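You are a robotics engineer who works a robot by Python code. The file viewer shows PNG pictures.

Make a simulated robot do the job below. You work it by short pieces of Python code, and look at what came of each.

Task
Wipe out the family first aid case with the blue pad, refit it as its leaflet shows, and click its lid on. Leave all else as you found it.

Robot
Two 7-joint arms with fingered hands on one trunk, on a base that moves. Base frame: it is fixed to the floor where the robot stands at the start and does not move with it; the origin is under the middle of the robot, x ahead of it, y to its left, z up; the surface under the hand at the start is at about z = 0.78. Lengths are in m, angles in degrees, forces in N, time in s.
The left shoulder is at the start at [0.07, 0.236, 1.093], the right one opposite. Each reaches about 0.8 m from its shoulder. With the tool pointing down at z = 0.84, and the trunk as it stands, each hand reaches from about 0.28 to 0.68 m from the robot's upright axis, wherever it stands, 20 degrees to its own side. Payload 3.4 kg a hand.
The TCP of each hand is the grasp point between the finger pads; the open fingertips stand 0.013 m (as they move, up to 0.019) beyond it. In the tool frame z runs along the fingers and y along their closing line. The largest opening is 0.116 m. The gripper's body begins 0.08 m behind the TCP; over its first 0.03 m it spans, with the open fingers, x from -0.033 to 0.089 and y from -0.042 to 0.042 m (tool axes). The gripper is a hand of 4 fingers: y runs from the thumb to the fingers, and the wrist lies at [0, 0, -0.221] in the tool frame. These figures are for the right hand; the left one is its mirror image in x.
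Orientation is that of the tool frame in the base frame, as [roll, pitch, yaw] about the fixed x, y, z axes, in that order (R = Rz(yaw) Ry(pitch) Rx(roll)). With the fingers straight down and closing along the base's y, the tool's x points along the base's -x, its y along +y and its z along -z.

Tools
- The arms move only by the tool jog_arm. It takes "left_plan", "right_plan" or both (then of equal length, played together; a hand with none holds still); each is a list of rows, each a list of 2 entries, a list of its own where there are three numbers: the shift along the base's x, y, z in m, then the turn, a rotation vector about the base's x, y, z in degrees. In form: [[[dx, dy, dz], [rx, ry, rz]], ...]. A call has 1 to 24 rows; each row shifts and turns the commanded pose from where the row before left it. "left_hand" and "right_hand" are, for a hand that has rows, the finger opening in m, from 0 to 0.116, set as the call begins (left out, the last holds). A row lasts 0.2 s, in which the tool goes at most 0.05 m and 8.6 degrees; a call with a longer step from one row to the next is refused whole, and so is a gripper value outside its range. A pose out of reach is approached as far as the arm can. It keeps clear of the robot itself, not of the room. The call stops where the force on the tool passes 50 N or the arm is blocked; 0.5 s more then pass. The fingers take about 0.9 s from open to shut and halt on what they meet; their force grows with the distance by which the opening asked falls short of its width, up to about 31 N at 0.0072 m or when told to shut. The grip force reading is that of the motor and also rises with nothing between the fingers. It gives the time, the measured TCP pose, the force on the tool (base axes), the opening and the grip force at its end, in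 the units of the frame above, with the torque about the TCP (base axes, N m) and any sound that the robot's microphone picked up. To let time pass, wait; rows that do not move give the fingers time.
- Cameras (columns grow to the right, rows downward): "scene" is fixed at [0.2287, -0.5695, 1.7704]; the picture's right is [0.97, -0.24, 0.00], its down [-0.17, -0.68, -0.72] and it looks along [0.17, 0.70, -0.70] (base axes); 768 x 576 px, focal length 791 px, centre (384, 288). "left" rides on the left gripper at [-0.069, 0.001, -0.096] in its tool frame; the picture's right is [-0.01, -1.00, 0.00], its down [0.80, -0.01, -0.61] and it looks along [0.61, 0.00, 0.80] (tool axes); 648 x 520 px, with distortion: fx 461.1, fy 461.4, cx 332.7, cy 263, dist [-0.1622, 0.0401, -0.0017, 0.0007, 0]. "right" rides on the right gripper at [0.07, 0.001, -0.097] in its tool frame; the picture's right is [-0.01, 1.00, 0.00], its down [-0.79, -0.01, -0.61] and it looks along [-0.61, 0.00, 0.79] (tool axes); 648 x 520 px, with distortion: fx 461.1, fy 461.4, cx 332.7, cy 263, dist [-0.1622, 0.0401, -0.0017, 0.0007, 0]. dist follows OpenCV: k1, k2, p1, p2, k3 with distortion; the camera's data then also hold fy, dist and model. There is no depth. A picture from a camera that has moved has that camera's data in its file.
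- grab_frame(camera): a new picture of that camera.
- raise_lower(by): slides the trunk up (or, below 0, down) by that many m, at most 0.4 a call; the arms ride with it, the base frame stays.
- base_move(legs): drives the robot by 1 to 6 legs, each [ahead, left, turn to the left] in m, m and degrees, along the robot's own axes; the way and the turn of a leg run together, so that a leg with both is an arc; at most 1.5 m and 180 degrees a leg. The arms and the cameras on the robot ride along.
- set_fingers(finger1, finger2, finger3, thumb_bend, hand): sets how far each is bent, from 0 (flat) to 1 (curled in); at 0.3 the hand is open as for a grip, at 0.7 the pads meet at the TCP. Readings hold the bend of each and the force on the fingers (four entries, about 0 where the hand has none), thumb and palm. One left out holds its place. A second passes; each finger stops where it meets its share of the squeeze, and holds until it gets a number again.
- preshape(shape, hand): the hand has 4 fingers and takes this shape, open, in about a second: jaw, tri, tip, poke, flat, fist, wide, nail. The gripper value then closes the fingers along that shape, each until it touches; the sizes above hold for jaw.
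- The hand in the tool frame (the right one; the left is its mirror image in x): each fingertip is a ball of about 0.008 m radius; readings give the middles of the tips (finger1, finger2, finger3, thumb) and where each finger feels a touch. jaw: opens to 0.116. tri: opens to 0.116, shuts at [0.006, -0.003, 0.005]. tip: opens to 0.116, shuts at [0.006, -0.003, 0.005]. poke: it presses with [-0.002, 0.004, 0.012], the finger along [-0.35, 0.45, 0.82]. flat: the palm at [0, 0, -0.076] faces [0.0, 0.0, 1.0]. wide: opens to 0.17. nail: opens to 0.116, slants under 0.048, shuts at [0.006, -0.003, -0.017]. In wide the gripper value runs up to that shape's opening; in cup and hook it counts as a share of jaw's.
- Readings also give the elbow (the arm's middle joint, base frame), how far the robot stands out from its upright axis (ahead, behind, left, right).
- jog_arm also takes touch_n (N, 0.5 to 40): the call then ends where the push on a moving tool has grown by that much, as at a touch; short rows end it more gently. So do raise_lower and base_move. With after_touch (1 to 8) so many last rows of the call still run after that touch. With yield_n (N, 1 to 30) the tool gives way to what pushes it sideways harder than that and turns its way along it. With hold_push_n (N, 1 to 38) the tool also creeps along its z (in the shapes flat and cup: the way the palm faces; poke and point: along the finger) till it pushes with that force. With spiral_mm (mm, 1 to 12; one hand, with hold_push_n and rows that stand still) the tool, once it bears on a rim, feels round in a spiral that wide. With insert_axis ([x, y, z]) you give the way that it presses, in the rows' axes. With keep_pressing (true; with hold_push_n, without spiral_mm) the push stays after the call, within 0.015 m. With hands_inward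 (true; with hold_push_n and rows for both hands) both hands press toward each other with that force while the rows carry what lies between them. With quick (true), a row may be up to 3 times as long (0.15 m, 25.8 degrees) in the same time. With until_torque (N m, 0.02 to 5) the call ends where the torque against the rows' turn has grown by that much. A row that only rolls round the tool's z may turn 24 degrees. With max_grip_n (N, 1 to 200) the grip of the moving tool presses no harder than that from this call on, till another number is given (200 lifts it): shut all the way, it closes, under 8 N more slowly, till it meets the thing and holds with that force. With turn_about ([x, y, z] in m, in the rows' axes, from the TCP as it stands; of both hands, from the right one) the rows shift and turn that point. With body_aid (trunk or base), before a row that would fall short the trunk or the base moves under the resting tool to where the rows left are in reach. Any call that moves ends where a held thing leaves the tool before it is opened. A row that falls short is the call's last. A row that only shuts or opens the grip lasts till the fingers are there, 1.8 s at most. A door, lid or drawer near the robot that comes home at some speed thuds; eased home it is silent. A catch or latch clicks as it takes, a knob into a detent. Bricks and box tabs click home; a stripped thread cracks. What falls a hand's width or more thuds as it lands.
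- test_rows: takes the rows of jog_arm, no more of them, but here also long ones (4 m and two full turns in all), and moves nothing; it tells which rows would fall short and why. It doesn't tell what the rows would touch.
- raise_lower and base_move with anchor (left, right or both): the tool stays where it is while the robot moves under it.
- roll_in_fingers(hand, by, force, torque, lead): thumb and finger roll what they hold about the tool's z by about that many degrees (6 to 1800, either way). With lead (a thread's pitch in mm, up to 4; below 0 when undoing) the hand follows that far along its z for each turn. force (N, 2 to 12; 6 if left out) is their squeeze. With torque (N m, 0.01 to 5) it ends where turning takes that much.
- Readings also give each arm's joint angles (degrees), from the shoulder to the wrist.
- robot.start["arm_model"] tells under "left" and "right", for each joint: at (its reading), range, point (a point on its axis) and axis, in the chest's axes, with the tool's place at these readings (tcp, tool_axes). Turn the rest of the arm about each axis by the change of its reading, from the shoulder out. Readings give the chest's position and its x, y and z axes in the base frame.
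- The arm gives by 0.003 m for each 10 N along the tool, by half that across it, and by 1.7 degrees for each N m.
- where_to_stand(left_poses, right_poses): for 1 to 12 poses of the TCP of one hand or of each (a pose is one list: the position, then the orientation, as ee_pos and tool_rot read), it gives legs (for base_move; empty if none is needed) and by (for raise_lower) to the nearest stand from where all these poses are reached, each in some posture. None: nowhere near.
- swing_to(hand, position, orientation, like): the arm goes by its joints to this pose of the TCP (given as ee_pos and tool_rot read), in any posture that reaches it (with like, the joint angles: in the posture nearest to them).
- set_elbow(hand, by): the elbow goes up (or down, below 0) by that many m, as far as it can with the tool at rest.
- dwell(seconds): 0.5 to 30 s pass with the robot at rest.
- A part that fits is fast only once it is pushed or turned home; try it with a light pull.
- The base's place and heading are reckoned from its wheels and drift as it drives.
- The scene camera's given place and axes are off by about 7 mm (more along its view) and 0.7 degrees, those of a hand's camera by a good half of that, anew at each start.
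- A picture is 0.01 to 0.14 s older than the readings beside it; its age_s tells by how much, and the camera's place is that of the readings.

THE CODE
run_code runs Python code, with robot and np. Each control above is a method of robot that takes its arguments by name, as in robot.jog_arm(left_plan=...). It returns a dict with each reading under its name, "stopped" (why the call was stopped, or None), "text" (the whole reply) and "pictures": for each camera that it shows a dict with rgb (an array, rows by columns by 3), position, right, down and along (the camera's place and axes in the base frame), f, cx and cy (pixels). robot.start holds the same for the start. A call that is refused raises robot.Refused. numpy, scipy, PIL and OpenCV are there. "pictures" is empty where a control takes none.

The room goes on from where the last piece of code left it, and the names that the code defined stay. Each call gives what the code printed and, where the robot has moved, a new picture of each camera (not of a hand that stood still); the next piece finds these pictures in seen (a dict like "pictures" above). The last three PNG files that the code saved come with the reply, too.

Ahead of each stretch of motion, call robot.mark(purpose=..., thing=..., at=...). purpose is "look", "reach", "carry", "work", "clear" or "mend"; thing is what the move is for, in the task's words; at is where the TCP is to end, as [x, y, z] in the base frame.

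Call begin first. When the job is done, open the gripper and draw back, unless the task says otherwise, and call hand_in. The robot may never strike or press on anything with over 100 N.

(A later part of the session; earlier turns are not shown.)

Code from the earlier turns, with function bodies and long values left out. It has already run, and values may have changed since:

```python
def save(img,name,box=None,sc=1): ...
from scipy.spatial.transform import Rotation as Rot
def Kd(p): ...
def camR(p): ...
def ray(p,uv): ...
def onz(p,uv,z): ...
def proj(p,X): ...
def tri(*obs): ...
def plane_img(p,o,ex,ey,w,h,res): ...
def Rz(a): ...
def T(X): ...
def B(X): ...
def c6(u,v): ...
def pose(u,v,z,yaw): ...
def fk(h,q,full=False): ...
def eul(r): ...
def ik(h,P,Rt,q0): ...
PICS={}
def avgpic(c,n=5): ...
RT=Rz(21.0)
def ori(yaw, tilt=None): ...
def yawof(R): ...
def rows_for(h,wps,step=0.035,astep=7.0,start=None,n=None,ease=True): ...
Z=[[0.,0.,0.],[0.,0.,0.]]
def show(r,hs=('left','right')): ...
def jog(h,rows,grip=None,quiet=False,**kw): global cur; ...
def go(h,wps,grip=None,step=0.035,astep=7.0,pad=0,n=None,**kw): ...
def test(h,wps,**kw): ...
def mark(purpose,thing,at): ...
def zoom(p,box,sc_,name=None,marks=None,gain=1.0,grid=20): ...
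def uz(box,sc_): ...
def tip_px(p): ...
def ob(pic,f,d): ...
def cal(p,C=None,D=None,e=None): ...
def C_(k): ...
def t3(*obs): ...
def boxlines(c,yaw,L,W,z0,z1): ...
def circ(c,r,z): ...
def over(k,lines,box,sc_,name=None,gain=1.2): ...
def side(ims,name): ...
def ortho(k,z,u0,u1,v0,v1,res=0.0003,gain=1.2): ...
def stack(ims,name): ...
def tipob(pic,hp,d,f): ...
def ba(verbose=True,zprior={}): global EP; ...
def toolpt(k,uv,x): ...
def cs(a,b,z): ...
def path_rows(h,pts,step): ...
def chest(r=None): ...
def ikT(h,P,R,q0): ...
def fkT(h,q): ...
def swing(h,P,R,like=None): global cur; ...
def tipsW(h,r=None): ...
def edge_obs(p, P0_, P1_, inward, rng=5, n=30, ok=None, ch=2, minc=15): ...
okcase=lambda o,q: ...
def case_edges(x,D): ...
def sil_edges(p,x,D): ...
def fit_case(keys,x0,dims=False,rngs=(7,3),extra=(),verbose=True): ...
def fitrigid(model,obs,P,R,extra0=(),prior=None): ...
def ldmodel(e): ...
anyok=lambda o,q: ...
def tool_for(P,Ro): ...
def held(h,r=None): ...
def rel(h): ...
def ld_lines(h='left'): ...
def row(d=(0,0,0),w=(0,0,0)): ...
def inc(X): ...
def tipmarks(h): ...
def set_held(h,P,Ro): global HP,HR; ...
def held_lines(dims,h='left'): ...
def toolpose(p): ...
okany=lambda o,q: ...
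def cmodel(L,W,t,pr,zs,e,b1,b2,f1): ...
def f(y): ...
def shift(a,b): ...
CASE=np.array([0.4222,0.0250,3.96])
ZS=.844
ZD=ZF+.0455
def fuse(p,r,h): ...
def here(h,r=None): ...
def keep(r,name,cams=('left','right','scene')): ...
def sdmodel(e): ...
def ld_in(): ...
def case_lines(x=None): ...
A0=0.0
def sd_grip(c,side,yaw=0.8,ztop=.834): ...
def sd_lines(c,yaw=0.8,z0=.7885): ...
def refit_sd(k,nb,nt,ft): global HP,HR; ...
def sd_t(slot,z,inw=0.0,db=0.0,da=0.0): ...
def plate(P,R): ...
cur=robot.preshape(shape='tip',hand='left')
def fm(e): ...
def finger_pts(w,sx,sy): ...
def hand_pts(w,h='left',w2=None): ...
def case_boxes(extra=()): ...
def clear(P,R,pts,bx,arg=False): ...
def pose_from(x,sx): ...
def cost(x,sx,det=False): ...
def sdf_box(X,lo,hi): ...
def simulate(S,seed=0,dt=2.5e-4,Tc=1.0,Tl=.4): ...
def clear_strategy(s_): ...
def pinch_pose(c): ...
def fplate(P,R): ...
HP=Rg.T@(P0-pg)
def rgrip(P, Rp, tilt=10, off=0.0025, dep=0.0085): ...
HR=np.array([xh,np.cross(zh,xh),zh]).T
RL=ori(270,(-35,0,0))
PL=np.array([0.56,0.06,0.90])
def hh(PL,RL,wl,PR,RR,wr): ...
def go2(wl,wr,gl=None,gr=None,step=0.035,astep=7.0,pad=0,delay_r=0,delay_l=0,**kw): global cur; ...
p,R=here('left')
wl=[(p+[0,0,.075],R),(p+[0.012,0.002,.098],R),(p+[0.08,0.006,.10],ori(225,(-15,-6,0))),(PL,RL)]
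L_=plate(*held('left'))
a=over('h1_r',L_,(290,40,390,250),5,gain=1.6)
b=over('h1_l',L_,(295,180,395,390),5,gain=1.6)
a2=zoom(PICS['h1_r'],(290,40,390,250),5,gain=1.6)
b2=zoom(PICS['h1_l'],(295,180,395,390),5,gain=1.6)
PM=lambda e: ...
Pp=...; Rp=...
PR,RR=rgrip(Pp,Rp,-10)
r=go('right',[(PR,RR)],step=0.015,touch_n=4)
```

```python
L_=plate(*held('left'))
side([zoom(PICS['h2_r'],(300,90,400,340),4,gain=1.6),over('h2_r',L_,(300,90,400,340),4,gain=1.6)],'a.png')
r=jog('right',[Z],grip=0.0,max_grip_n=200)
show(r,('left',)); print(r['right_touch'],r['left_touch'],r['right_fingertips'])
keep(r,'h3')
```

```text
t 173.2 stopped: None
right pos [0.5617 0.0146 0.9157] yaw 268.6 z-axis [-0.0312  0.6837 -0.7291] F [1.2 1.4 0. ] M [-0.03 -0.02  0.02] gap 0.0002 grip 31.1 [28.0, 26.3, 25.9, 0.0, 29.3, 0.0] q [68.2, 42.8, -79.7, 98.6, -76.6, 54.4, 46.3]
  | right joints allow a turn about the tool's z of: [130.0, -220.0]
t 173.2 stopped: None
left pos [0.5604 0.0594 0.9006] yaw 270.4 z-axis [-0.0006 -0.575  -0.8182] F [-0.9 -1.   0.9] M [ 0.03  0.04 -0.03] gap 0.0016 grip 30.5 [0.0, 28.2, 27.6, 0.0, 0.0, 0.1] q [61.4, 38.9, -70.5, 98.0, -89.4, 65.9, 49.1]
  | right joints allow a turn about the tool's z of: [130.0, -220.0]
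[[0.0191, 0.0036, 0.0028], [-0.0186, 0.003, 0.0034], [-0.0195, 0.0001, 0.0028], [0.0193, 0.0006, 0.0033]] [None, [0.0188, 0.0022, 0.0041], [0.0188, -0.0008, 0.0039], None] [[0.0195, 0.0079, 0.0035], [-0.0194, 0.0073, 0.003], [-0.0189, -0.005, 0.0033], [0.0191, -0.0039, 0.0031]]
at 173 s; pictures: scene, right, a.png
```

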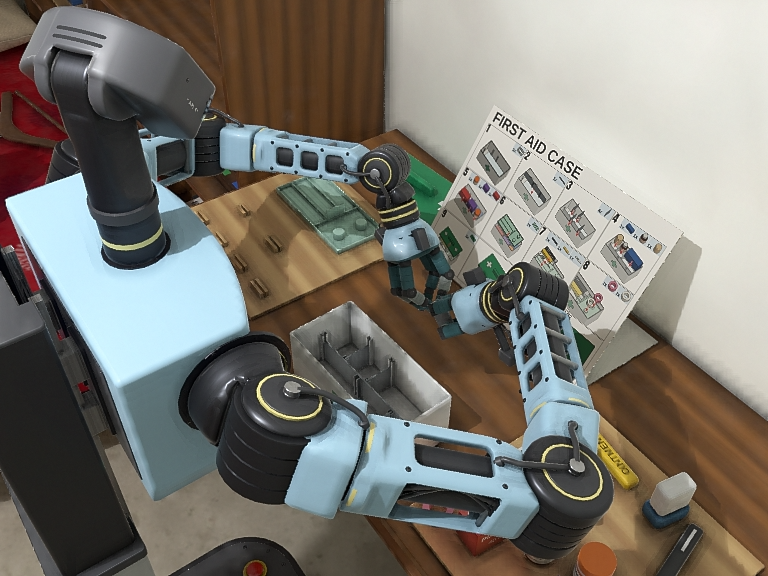

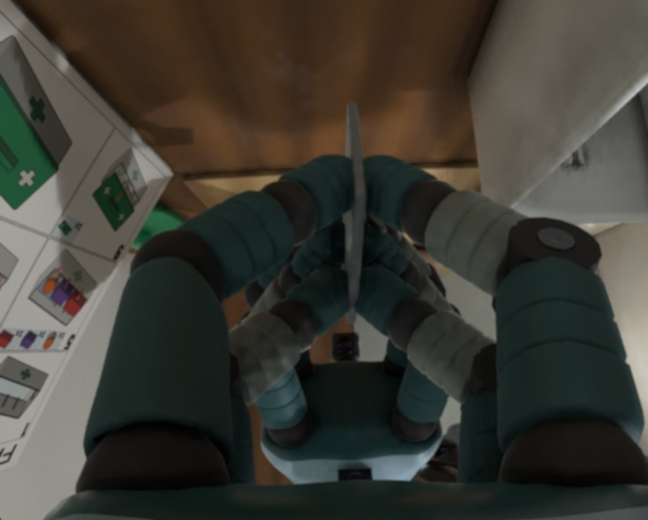

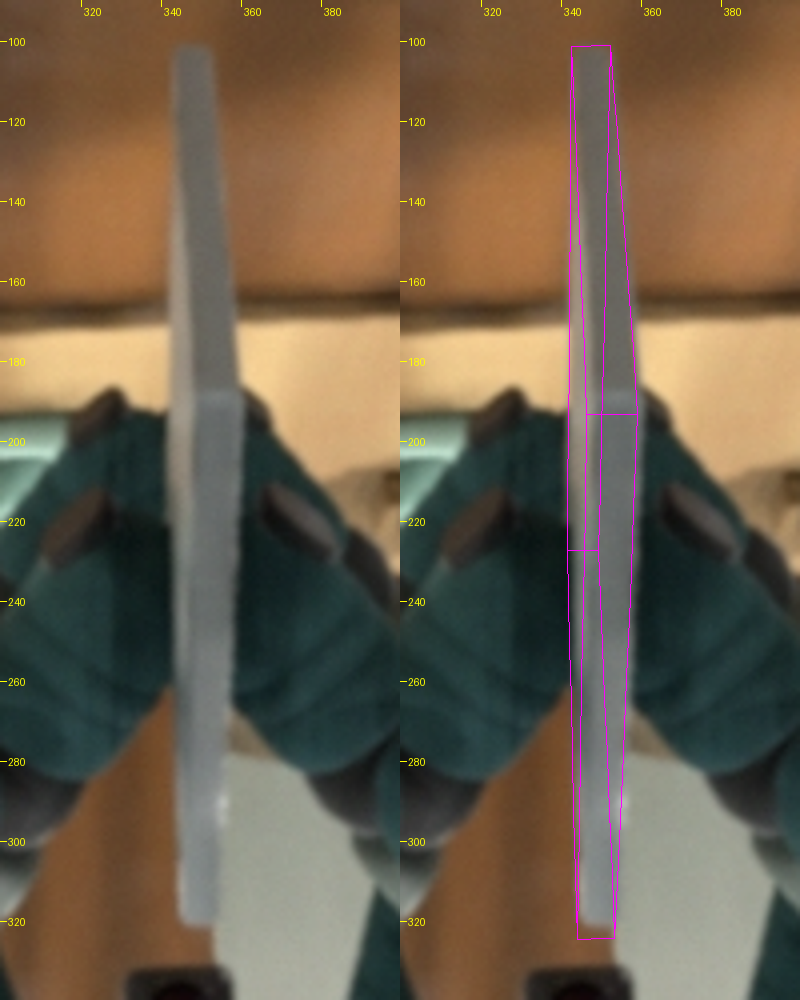

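```python
set_held('right',*held('left'))
p,R=here('left')
LW=np.array([0.47,0.25,0.99])
mark('clear','short divider',LW)
r=jog('left',[Z],grip=0.03,quiet=True)
print(r['left_finger_gap'],r['left_finger forces'],r['right_finger forces'])
r=go('left',[(p-R[:,2]*.05,R),(LW,ori(274))],grip=0.09)
keep(r,'h4')
L_=plate(*held('right'))
side([zoom(PICS['h4_r'],(300,90,400,340),4,gain=1.6),over('h4_r',L_,(300,90,400,340),4,gain=1.6)],'a.png')
side([zoom(avgpic('scene'),(390,260,480,350),8,gain=1.5),over('h4_s',L_,(390,260,480,350),8,gain=1.5)],'b.png')
```

```text
0.0313 [0.0, 0.1, 0.0, 0.1, 0.0, 0.0] [29.0, 27.1, 26.7, 0.0, 29.3, 0.0]
t 176.6 stopped: None
left pos [0.4706 0.2493 0.9908] yaw 274.1 z-axis [ 0.0061 -0.0007 -1.    ] F [ 0.8  0.1 -0.2] M [-0.   -0.01  0.02] gap 0.089 grip 0.0 [0.1, 0.0, 0.0, 0.0, 0.1, 0.0] q [77.4, 63.0, -69.0, 125.3, -89.5, 100.9, 63.7]
  | left joints allow a turn about the tool's z of: [230.0, -100.0]
at 177 s; pictures: scene, left, a.png, b.png
```

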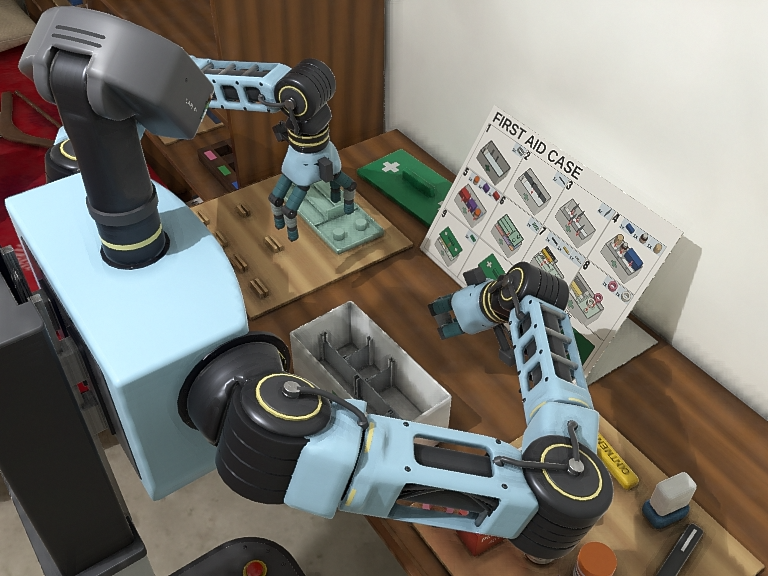

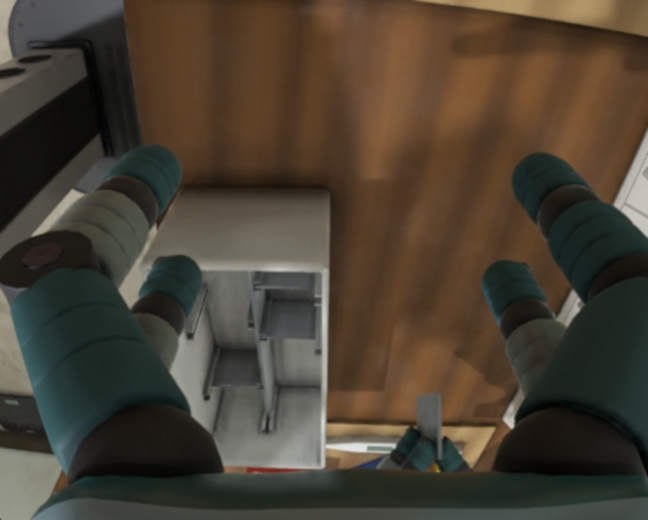

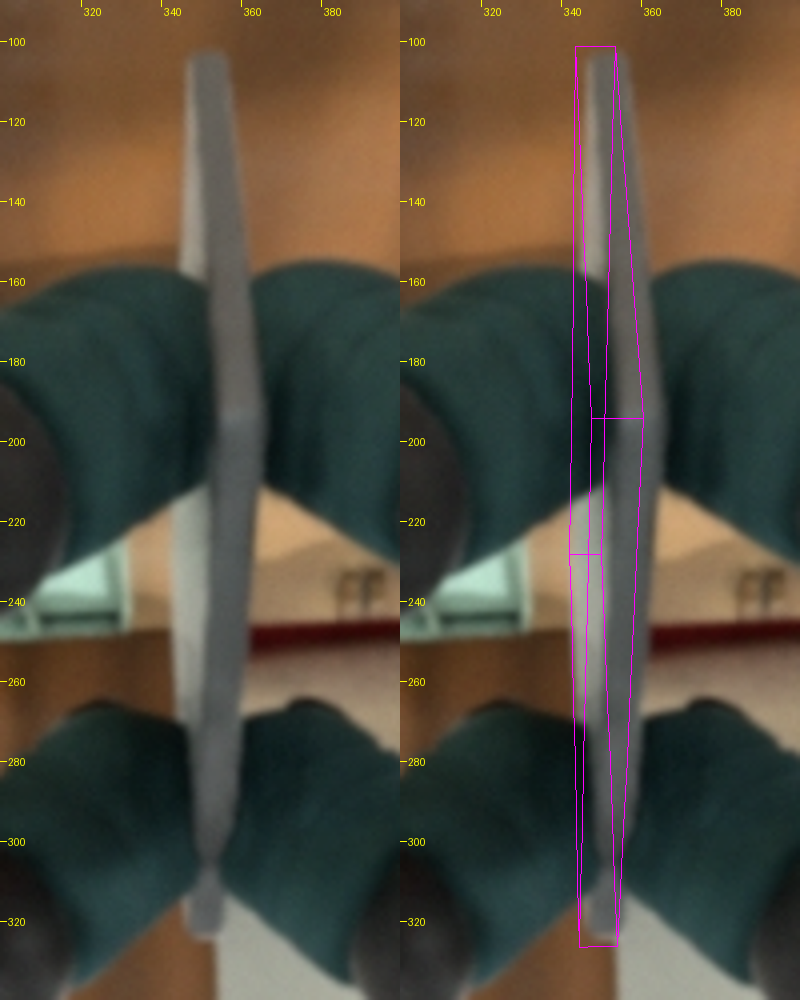

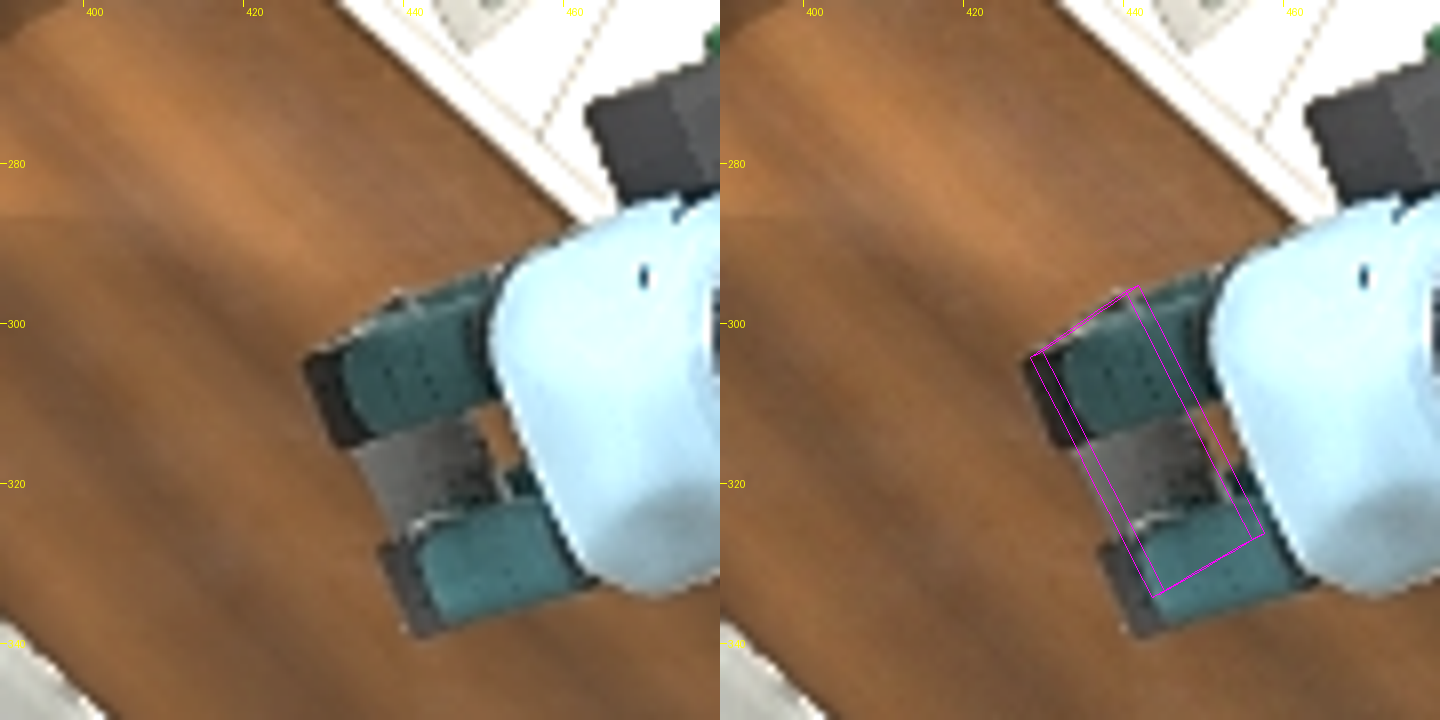

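```python
def refit_sd(k,nb,nt,ft,h='right'):
    global HP,HR
    p=PICS[k]; pg,Rg=T(p['ee']),RT.T@eul(p['rot'])
    Ph,Rh=fitrigid(lambda e:dict(nb=(0,.0263,-.0455),nt=(0,.0263,0),ft=(0,-.0263,0)),[(k,'nb',np.array(nb)),(k,'nt',np.array(nt)),(k,'ft',np.array(ft))],pg+Rg@HP,Rg@HR,extra0=np.zeros(0),prior=np.array([3,3,3,5,5,5.]))
    HP=Rg.T@(Ph-pg); HR=Rg.T@Rh; rel(h)
refit_sd('h4_r',(352,102.5),(359.7,193),(351,324.5))
print(HP,HR.round(3),A0)
Pt,Rt=sd_t('F1',0.935,0.0018)
print(Pt,Rt.round(3),yawof(Rt))
p,R=here('right')
mid=(Rot.from_matrix(R)*Rot.from_rotvec(0.5*(Rot.from_matrix(R).inv()*Rot.from_matrix(Rt)).as_rotvec())).as_matrix()
wr=[(np.array([0.49,0.03,0.955]),mid),(Pt,Rt)]
test('right',wr)
print(ikT('right',Pt,Rt,cur['right_joint angles']))
Pe,Re=sd_t('F1',0.857,0.0)
print(clear(inc(Pe),Rz(-CASE[2])@Re,hand_pts(0.013,'right'),case_boxes(),True))
```

```text
res [('nb', [0.0, -0.1]), ('nt', [-0.0, -0.0]), ('ft', [-0.0, 0.1])] extra []
held in case axes [ 0.1369 -0.0203  0.9219] [-33.82  -2.38 175.35]
[-0.0038  0.0018 -0.0045] [[-0.018  0.987 -0.161]
 [ 1.     0.02   0.006]
 [ 0.009 -0.161 -0.987]] 0.0
[0.3967 0.0475 0.9299] [[ 0.983  0.089 -0.16 ]
 [ 0.086 -0.996 -0.02 ]
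 [-0.161  0.006 -0.987]] 5.027803806533239
15 every row is in reach
right fingertips at the last pose, as now bent (base frame): [[0.373, 0.186, 0.924], [0.339, 0.17, 0.931], [0.333, 0.181, 0.93], [0.367, 0.196, 0.924]]
(array([  99.5131,   13.4016, -102.3902,  109.5505,  -75.0069,   77.8756,   -0.9572]), np.float64(0.00029890066144132413))
(np.float64(0.0019), array([-0.019, -0.013,  0.004,  0.008]), [[-0.059, -0.124, 0.78], [-0.055, 0.124, 0.88]])
at 177 s; pictures: scene
```

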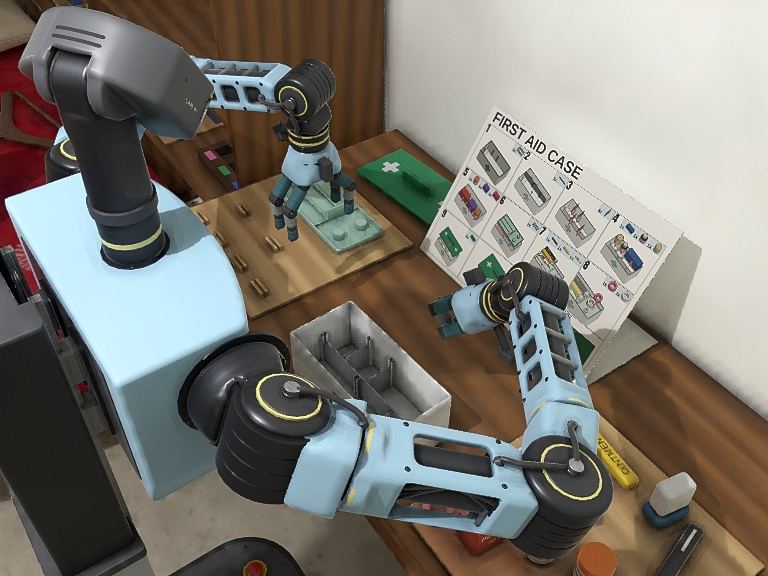

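```python
mark('carry','short divider',Pe)
r=go('right',wr)
keep(r,'h5'); rel('right')
over('h5_r',plate(*held('right'))+case_lines(),(200,0,500,340),3.2,'a.png',gain=1.7)
zoom(PICS['h5_r'],(200,0,500,340),3.2,'b.png',gain=1.7)
over('h5_l',plate(*held('right'))+case_lines(),(150,240,360,480),4,'c.png',gain=1.5)
```

```text
t 180.6 stopped: None
right pos [0.3969 0.0473 0.9315] yaw 5.2 z-axis [-0.167  -0.024  -0.9857] F [-0.   0.2 -0.1] M [ 0.    0.01 -0.04] gap 0.0004 grip 31.2 [28.5, 27.0, 26.9, 0.0, 28.6, 0.0] q [85.1, 15.6, -90.4, 110.3, -85.5, 90.3, 1.1]
  | right joints allow a turn about the tool's z of: [170.0, -170.0]
held in case axes [-0.0267  0.0222  0.9366] [ -0.41  -0.18 -89.83]
at 181 s; pictures: scene, right, a.png, b.png, c.png
```

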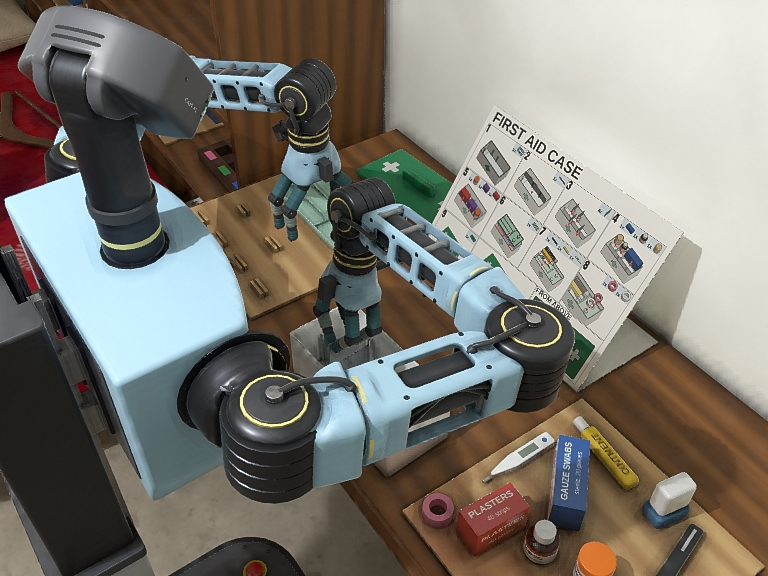

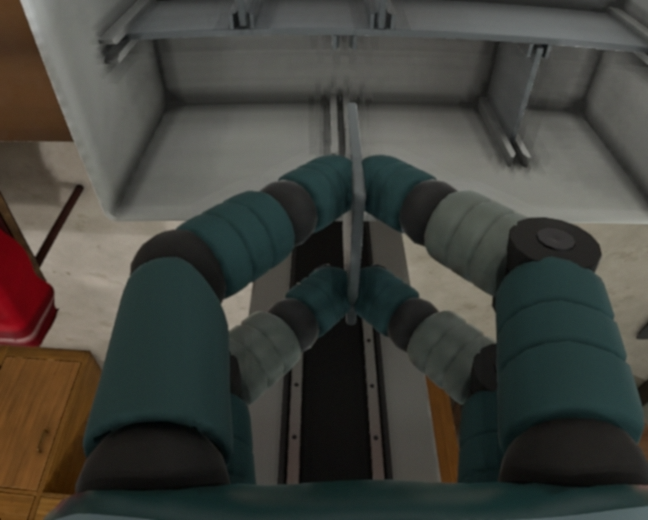

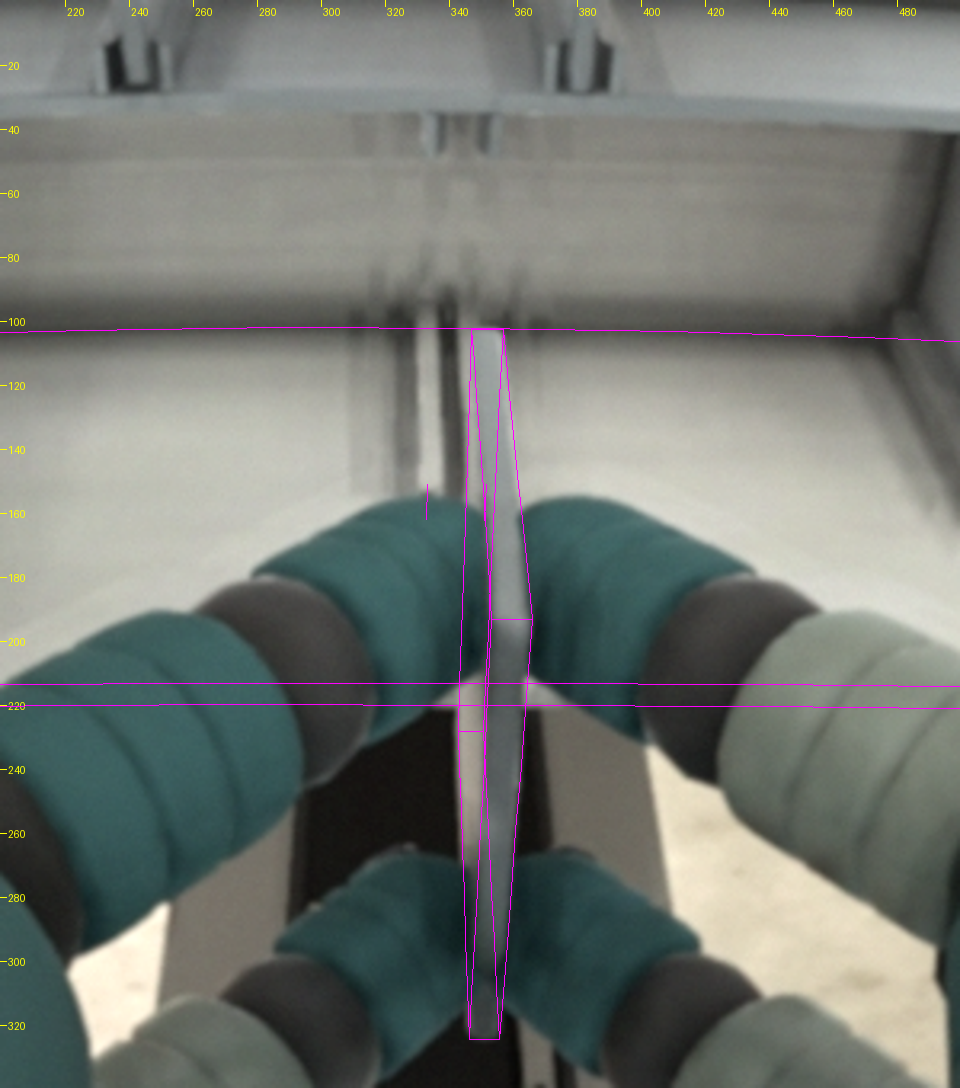

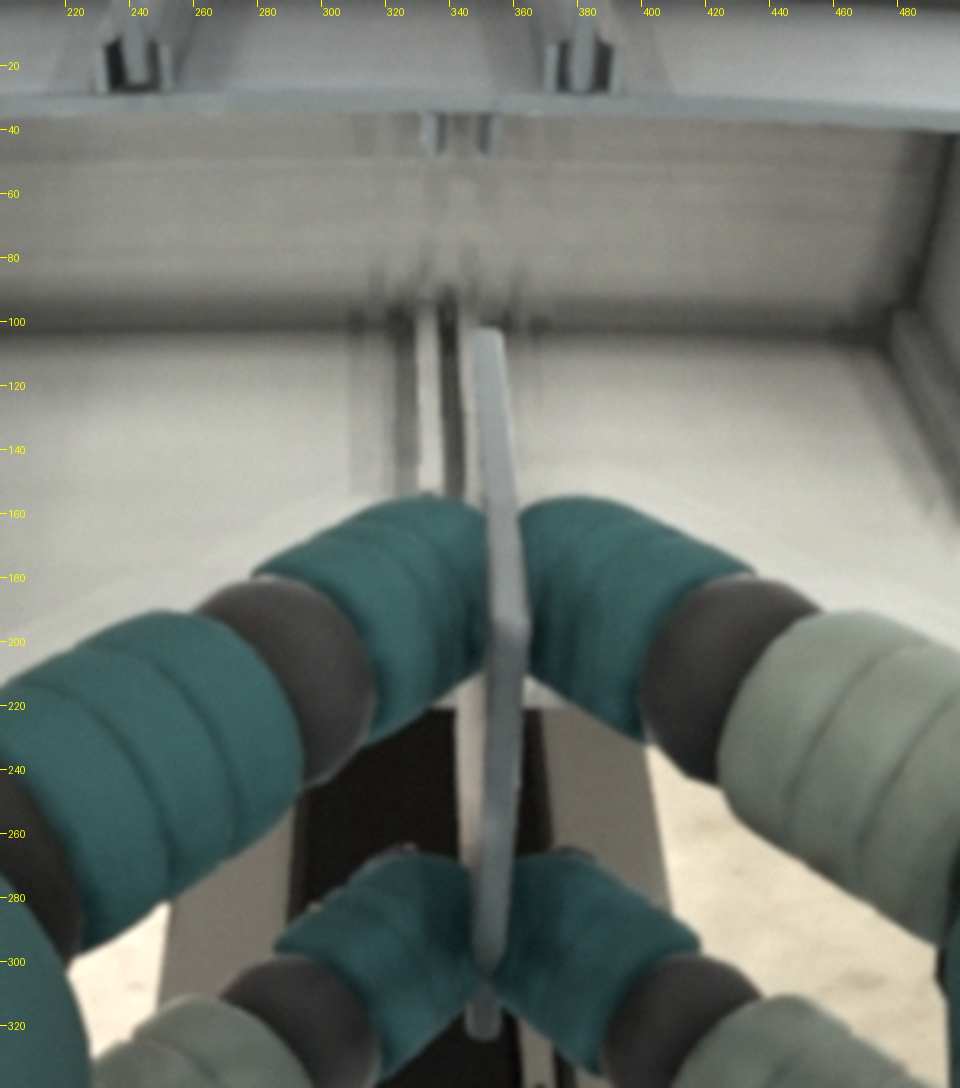

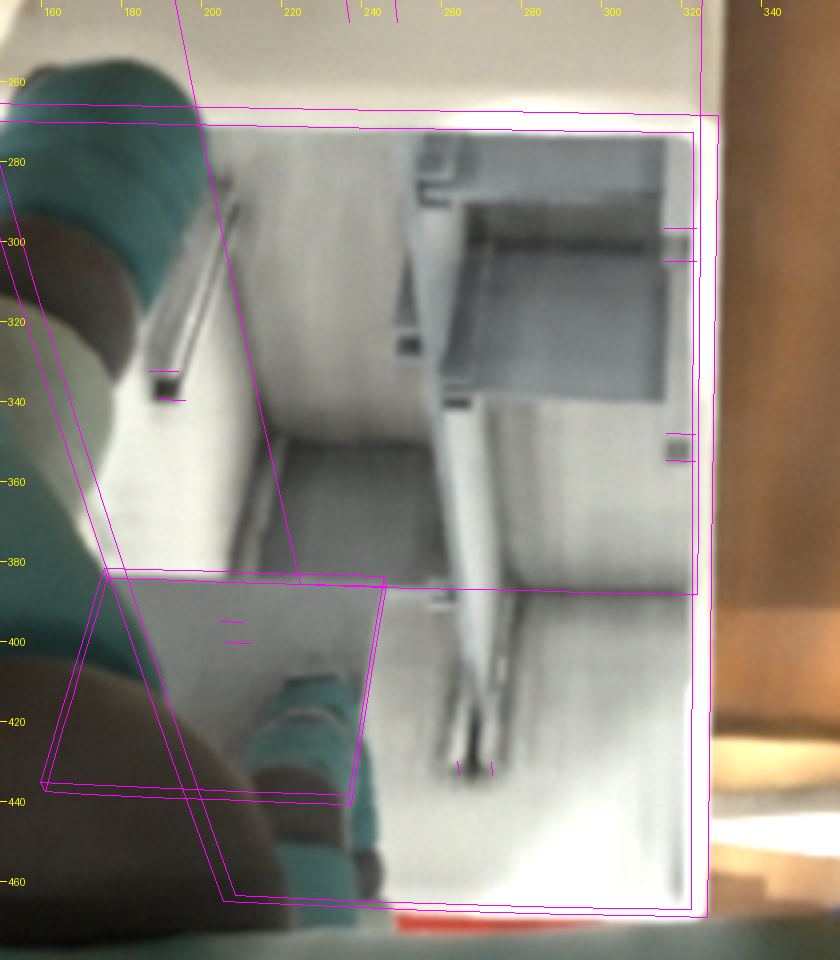

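```python
p=C_('h5_r')
for uv in [(334.3,48),(352.5,48),(334.3,35),(352.5,35),(343,28.5),(241.5,27),(381.5,28)]:
    print(uv,inc(onz(p,uv,ZD)).round(4))
# wall rib (left one in the picture), front face at a=-0.0493
def ona(p,uv,a):
    o=inc(p['position']); v=ray(p,uv)[0]@Rz(CASE[2]); return o+v*(a-o[0])/v[0]
for uv in [(333.8,150),(333.3,100),(345.5,110),(341.5,150)]: print(uv,ona(p,uv,-.0493).round(4))
for uv in [(350,221.5),(350,212)]: print(uv,inc(onz(p,uv,.88)).round(4))
pl=C_('h5_l'); P_,R_=held('right')
def onb(p,uv,b):
    o=inc(p['position']); v=ray(p,uv)[0]@Rz(CASE[2]); return o+v*(b-o[1])/v[1]
for uv in [(246,385.5),(237.5,440)]: print(uv,onb(pl,uv,.0237).round(4))
for uv in [(249,326),(255,326)]: print(uv,inc(onz(pl,uv,ZD)).round(4))
for uv in [(187.5,337),(194.5,337)]: print(uv,inc(onz(pl,uv,ZS)).round(4))
for n,x in PM(0).items(): print(n,inc(P_+R_@np.array(x)).round(4))
```

```text
(334.3, 48) [-0.0068  0.0266  0.831 ]
(352.5, 48) [-0.0067  0.0191  0.831 ]
(334.3, 35) [-0.0013  0.0267  0.831 ]
(352.5, 35) [-0.0012  0.0193  0.831 ]
(343, 28.5) [0.0014 0.0232 0.831 ]
(241.5, 27) [0.0023 0.0643 0.831 ]
(381.5, 28) [0.0019 0.0076 0.831 ]
(333.8, 150) [-0.0493  0.0264  0.8431]
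(333.3, 100) [-0.0493  0.026   0.7947]
(345.5, 110) [-0.0493  0.0198  0.8056]
(341.5, 150) [-0.0493  0.0229  0.8431]
(350, 221.5) [-0.0599  0.02    0.88  ]
(350, 212) [-0.0547  0.0202  0.88  ]
(246, 385.5) [-0.0003  0.0237  0.8926]
(237.5, 440) [0.0002 0.0237 0.9375]
(249, 326) [-0.0067  0.0226  0.831 ]
(255, 326) [-0.0017  0.0228  0.831 ]
(187.5, 337) [-0.056   0.0212  0.844 ]
(194.5, 337) [-0.0501  0.0215  0.844 ]
nb [-0.0007  0.0221  0.8909]
nt [-0.0004  0.0223  0.9364]
ft [-0.053   0.0221  0.9368]
fb [-0.0533  0.022   0.8913]
at 181 s; pictures: none, as the robot has not moved
```

```python
w=[sd_t('F1',0.915,0.001,db=.0005),sd_t('F1',0.895,0.0003,db=.0005),sd_t('F1',0.857,0.0003,db=.0005)]
r=go('right',w,step=0.01,touch_n=3.5)
keep(r,'h6'); rel('right')
over('h6_r',plate(*held('right')),(200,0,500,340),3.2,'a.png',gain=1.7)
zoom(PICS['h6_l'],(150,240,360,480),4,'c.png',gain=1.5)
```

```text
t 184.3 stopped: None
right pos [0.3944 0.0472 0.8512] yaw 5.2 z-axis [-0.1552 -0.0241 -0.9876] F [0.4 0.8 1. ] M [0.02 0.02 0.02] gap 0.0007 grip 31.0 [29.1, 27.8, 28.8, 0.0, 29.3, 0.0] q [78.2, 14.8, -98.6, 107.5, -95.4, 83.0, -0.3]
  | right joints allow a turn about the tool's z of: [170.0, -170.0]
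held in case axes [-0.0292  0.0222  0.8562] [  0.27  -0.22 -89.74]
at 184 s; pictures: scene, right, a.png, c.png
```

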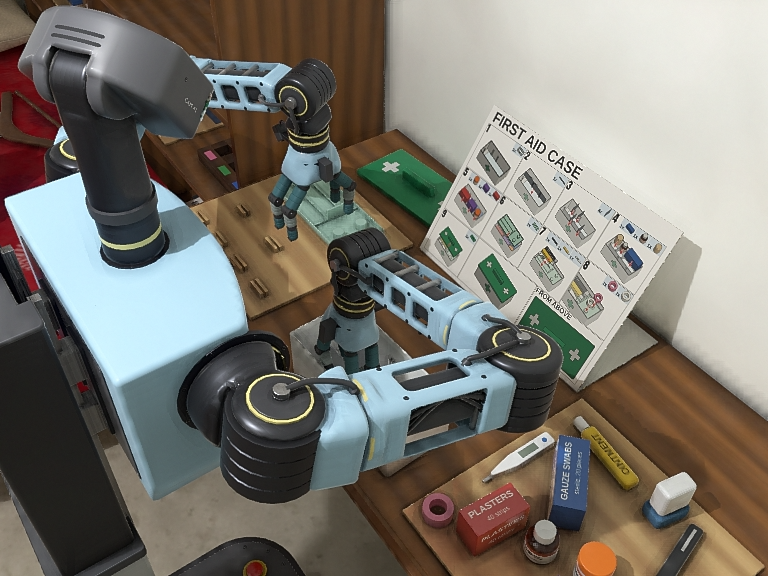

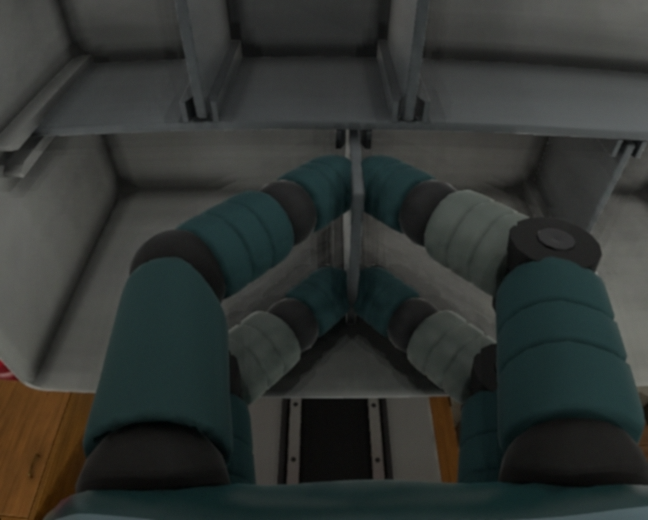

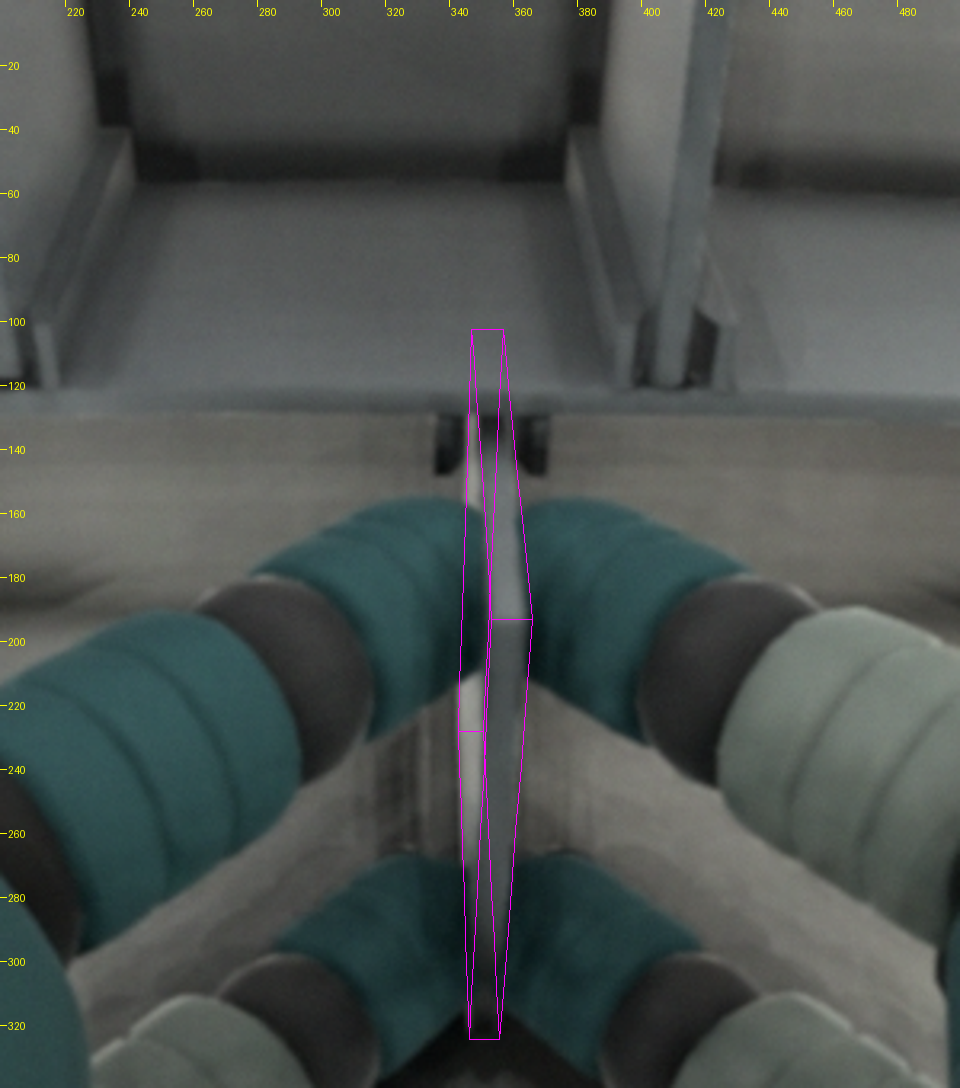

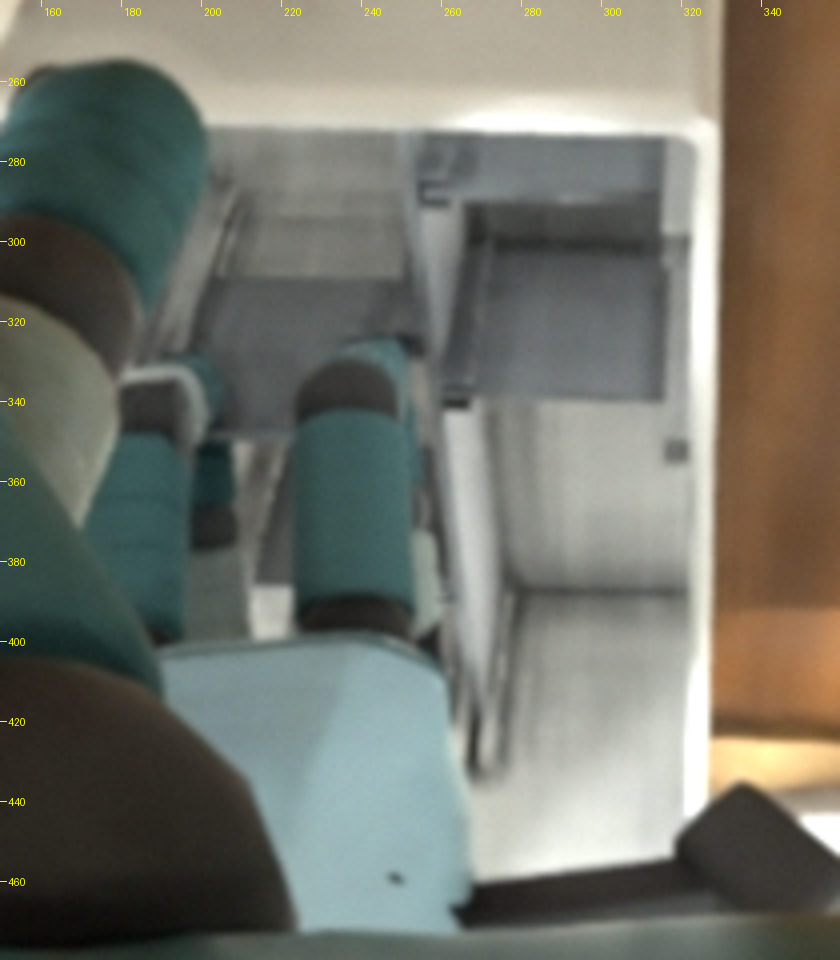

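```python
mark('clear','short divider',here('right')[0]+[0.005,0,.08])
r=jog('right',[Z]*3,grip=0.015)
keep(r,'h7')
Ph,Rh=cs(-.0287,.0226,ZD),Rz(CASE[2]-90)
over('h7_r',plate(Ph,Rh),(200,0,500,340),3.2,'a.png',gain=1.7)
over('h7_l',plate(Ph,Rh),(150,240,360,480),4,'c.png',gain=1.5)
```

```text
t 185.7 stopped: None
right pos [0.3944 0.0469 0.8512] yaw 5.2 z-axis [-0.1549 -0.0239 -0.9876] F [-0.2 -0.5 -0.2] M [ 0.02 -0.02  0.  ] gap 0.0129 grip 0.1 [0.0, 0.0, 0.0, 0.0, 0.0, 0.0] q [78.3, 14.9, -98.6, 107.6, -95.4, 83.0, -0.2]
  | right joints allow a turn about the tool's z of: [170.0, -170.0]
at 186 s; pictures: scene, right, a.png, c.png
```

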